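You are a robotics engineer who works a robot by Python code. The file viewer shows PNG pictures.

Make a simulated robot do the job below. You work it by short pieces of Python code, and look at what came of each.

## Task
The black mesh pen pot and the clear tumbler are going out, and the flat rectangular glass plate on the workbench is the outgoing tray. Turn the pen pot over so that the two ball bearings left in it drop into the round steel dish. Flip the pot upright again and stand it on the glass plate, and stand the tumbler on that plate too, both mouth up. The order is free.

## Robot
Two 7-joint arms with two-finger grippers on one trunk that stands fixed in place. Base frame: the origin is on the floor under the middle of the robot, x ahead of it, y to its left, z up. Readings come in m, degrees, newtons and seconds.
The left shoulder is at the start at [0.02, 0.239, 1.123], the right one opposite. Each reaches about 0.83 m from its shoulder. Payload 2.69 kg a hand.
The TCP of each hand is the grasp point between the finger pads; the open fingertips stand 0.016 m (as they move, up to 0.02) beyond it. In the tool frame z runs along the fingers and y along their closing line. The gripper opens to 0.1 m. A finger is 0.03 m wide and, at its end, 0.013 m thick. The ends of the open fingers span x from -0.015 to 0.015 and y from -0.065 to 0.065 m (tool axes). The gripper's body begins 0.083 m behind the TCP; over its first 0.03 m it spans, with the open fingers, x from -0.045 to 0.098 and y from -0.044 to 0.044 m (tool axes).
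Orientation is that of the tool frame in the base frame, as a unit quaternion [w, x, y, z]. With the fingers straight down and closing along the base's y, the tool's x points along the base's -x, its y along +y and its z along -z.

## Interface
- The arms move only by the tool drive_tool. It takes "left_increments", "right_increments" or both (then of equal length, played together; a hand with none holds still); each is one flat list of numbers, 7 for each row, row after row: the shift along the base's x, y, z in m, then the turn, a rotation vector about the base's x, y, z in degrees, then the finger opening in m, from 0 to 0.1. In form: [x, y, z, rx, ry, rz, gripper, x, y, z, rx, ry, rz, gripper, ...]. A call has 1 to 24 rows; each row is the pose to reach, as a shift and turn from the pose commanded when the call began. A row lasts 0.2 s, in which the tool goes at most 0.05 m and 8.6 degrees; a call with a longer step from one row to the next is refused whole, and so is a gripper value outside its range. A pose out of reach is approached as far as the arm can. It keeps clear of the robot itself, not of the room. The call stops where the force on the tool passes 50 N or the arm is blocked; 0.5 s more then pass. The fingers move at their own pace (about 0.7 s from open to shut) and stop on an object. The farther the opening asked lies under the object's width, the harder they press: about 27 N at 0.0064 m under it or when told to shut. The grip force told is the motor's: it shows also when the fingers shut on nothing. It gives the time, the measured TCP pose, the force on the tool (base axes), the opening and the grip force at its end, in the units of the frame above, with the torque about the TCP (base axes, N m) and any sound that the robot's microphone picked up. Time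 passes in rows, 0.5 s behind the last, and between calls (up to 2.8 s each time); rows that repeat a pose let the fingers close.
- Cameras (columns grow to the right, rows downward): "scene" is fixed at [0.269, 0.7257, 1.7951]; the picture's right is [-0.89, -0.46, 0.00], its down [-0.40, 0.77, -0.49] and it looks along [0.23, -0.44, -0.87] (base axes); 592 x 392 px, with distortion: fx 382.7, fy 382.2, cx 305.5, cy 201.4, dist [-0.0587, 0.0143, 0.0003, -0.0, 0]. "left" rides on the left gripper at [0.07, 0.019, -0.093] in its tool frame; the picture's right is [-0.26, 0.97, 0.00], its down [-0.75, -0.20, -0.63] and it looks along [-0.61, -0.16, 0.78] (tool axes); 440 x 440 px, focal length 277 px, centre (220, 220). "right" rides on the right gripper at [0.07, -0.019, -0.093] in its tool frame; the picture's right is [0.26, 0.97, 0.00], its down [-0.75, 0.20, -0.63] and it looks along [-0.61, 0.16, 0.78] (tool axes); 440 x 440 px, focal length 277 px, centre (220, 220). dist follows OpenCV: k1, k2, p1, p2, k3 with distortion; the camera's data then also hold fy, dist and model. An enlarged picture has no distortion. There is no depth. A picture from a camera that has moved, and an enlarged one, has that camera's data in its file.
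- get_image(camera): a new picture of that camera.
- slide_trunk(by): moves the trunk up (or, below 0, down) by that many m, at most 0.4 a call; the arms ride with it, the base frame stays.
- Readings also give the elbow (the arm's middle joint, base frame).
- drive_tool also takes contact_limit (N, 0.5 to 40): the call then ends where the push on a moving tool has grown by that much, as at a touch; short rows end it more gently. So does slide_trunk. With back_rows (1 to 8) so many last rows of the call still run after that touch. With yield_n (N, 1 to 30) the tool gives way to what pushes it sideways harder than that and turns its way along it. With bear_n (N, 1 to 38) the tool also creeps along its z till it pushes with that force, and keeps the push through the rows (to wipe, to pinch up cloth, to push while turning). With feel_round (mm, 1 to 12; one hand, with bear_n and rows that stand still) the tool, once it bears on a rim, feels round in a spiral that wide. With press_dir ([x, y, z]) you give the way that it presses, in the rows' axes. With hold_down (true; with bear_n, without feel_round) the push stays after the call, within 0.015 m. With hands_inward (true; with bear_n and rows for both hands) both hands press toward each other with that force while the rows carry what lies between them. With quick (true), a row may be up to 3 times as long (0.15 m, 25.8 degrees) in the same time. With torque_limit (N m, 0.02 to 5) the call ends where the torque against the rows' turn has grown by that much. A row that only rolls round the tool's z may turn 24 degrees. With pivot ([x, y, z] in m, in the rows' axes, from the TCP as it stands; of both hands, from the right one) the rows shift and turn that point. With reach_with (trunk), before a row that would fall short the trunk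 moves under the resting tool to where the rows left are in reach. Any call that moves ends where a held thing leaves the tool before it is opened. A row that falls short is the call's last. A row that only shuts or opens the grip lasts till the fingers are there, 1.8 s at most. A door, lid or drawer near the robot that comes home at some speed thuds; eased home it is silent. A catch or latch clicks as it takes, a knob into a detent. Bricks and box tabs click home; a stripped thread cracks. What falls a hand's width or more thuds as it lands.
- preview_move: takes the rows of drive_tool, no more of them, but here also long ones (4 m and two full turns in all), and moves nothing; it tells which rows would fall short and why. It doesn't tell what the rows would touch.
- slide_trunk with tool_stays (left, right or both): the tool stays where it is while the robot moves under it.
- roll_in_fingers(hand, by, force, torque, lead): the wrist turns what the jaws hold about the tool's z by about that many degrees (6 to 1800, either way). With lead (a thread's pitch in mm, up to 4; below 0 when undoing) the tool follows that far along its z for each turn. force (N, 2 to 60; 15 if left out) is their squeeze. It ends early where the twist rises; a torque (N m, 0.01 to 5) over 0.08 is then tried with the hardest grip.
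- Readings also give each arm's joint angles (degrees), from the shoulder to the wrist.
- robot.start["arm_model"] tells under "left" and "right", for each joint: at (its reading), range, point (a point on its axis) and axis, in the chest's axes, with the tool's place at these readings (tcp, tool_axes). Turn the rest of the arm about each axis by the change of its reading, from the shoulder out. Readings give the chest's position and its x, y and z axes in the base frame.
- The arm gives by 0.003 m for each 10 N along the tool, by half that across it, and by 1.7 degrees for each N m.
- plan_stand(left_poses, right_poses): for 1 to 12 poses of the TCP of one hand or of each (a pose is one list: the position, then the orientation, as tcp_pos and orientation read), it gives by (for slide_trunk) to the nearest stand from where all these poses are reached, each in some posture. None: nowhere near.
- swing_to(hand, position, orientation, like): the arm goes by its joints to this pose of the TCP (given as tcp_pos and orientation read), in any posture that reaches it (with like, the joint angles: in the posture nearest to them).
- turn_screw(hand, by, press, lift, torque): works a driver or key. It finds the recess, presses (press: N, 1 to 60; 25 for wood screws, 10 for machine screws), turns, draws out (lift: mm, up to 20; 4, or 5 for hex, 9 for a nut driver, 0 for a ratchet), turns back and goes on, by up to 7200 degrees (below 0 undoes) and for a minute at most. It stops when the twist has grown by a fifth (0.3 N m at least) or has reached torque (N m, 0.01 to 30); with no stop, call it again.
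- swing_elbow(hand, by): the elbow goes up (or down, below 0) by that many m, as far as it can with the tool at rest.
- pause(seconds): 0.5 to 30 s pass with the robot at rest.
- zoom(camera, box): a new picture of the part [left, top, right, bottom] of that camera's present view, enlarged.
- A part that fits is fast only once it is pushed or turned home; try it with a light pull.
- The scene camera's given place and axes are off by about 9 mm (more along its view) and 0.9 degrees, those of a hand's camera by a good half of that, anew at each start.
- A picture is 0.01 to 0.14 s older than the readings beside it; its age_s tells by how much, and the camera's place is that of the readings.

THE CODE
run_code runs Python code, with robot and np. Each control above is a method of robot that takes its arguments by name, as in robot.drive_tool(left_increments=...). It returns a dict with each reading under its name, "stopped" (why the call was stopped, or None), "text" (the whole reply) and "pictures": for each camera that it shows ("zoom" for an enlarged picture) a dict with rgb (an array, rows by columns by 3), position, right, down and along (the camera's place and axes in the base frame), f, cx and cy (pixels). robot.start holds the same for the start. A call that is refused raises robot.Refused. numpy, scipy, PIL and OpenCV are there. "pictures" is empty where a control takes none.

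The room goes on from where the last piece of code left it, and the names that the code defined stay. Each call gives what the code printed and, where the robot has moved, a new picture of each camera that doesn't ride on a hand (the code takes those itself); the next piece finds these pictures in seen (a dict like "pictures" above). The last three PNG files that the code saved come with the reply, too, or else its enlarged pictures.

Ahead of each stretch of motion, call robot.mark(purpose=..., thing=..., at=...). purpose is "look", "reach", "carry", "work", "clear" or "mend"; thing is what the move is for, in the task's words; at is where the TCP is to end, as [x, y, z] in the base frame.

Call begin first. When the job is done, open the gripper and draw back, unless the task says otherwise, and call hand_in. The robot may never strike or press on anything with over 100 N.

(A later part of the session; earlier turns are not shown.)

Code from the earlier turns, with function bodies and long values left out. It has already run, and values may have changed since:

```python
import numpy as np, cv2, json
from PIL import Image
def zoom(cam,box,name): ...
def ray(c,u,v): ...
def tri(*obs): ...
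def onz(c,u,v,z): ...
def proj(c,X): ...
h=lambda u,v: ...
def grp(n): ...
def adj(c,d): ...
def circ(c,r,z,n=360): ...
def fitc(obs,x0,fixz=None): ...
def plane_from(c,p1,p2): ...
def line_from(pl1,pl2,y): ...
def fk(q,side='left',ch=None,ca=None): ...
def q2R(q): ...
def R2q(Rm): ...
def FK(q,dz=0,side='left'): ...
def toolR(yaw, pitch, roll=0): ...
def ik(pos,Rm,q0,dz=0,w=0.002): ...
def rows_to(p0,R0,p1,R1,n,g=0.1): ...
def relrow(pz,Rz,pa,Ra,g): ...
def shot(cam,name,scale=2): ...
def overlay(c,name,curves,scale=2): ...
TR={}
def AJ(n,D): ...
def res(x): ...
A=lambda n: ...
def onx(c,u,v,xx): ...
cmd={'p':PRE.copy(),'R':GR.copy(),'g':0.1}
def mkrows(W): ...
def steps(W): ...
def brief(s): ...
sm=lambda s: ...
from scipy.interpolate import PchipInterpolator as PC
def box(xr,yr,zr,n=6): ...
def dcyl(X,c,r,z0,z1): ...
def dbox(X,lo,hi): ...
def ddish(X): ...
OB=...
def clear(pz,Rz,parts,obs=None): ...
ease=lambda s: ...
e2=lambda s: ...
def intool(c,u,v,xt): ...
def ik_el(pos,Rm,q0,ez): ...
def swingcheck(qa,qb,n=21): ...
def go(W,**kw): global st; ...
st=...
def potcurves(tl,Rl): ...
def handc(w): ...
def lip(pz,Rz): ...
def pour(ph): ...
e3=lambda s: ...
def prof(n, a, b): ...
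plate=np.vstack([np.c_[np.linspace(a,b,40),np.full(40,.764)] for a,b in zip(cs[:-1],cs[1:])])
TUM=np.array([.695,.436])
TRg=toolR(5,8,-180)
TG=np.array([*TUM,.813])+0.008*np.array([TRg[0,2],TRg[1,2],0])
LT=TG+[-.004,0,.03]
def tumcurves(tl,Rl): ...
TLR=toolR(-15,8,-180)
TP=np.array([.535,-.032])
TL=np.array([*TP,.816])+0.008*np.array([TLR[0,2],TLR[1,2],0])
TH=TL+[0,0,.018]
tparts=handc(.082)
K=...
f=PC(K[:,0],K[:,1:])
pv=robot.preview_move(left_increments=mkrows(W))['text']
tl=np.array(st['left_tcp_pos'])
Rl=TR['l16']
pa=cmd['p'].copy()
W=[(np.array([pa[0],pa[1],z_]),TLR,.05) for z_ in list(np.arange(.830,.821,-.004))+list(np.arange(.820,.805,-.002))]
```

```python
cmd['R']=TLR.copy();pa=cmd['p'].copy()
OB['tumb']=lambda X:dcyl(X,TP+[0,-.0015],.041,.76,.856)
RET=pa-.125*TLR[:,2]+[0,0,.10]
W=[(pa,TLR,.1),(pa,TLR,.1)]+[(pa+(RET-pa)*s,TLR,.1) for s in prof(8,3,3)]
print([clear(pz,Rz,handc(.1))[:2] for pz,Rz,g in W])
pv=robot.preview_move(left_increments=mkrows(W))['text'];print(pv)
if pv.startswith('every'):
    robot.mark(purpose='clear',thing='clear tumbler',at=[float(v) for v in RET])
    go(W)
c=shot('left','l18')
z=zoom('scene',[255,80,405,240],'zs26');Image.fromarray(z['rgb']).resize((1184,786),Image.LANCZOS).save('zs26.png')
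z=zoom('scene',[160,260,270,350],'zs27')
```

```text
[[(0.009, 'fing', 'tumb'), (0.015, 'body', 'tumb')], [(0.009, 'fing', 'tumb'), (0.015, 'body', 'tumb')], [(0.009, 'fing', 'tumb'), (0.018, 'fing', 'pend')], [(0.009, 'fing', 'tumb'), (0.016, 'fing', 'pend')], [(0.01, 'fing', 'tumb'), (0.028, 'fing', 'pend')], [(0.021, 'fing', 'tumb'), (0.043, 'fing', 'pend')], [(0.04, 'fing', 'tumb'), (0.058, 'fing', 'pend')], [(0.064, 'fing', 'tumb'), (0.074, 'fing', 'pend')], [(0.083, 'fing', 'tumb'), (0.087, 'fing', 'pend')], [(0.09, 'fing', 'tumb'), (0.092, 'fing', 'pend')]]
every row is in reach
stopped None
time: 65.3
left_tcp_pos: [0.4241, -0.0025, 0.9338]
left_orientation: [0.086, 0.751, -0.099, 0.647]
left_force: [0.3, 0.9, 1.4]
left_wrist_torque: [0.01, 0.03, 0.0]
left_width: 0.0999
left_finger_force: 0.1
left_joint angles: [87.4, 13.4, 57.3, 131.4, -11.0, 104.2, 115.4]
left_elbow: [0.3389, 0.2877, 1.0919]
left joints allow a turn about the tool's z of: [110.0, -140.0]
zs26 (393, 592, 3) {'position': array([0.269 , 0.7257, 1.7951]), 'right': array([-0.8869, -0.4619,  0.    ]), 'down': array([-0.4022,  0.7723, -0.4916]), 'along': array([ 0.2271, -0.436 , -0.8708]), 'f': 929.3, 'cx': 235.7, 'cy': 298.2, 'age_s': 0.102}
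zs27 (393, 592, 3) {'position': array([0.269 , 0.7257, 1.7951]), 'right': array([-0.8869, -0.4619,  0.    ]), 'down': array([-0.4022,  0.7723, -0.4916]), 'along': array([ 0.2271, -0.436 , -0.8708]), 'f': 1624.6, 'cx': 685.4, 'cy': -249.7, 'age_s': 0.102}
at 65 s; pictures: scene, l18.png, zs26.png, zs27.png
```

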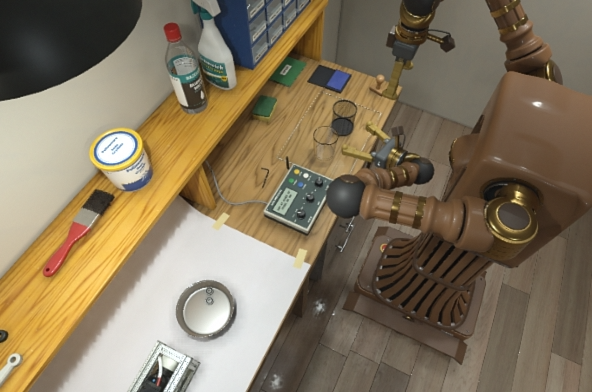

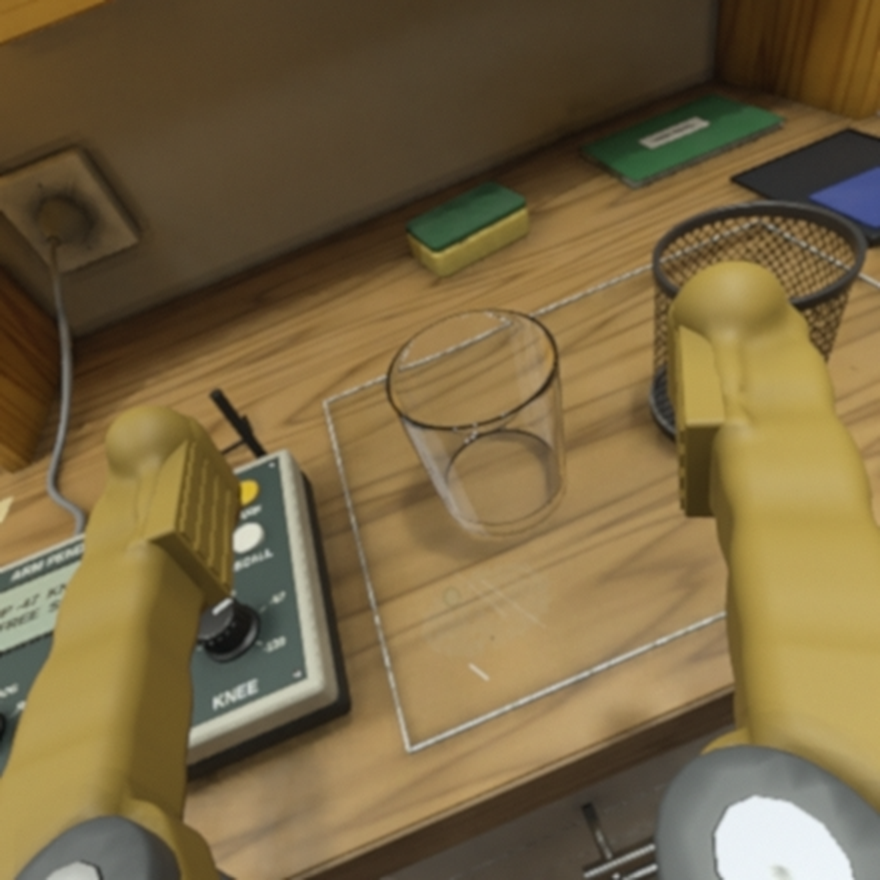

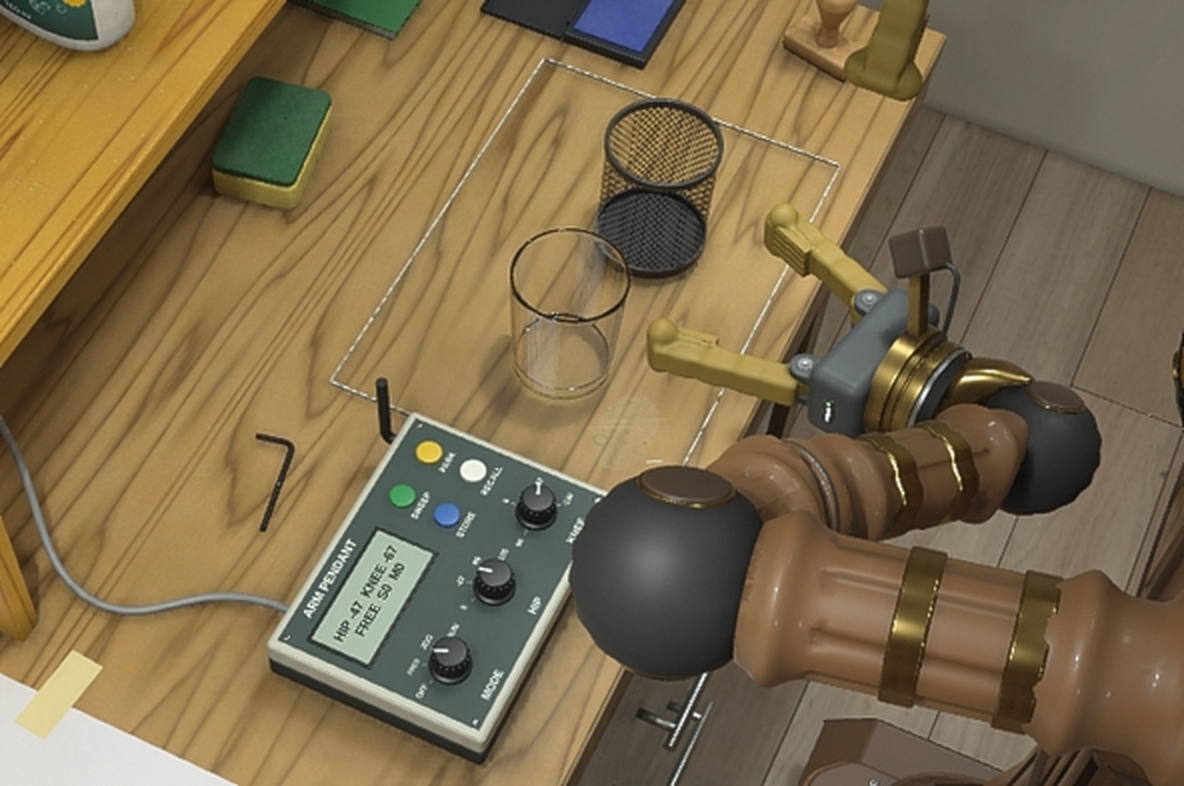

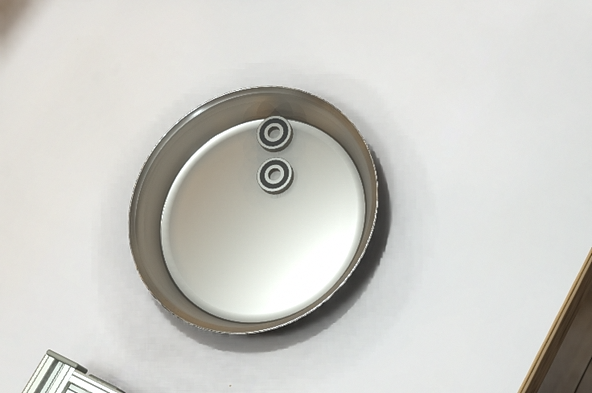

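Request:
hand_in()

```text
Handed in.
```

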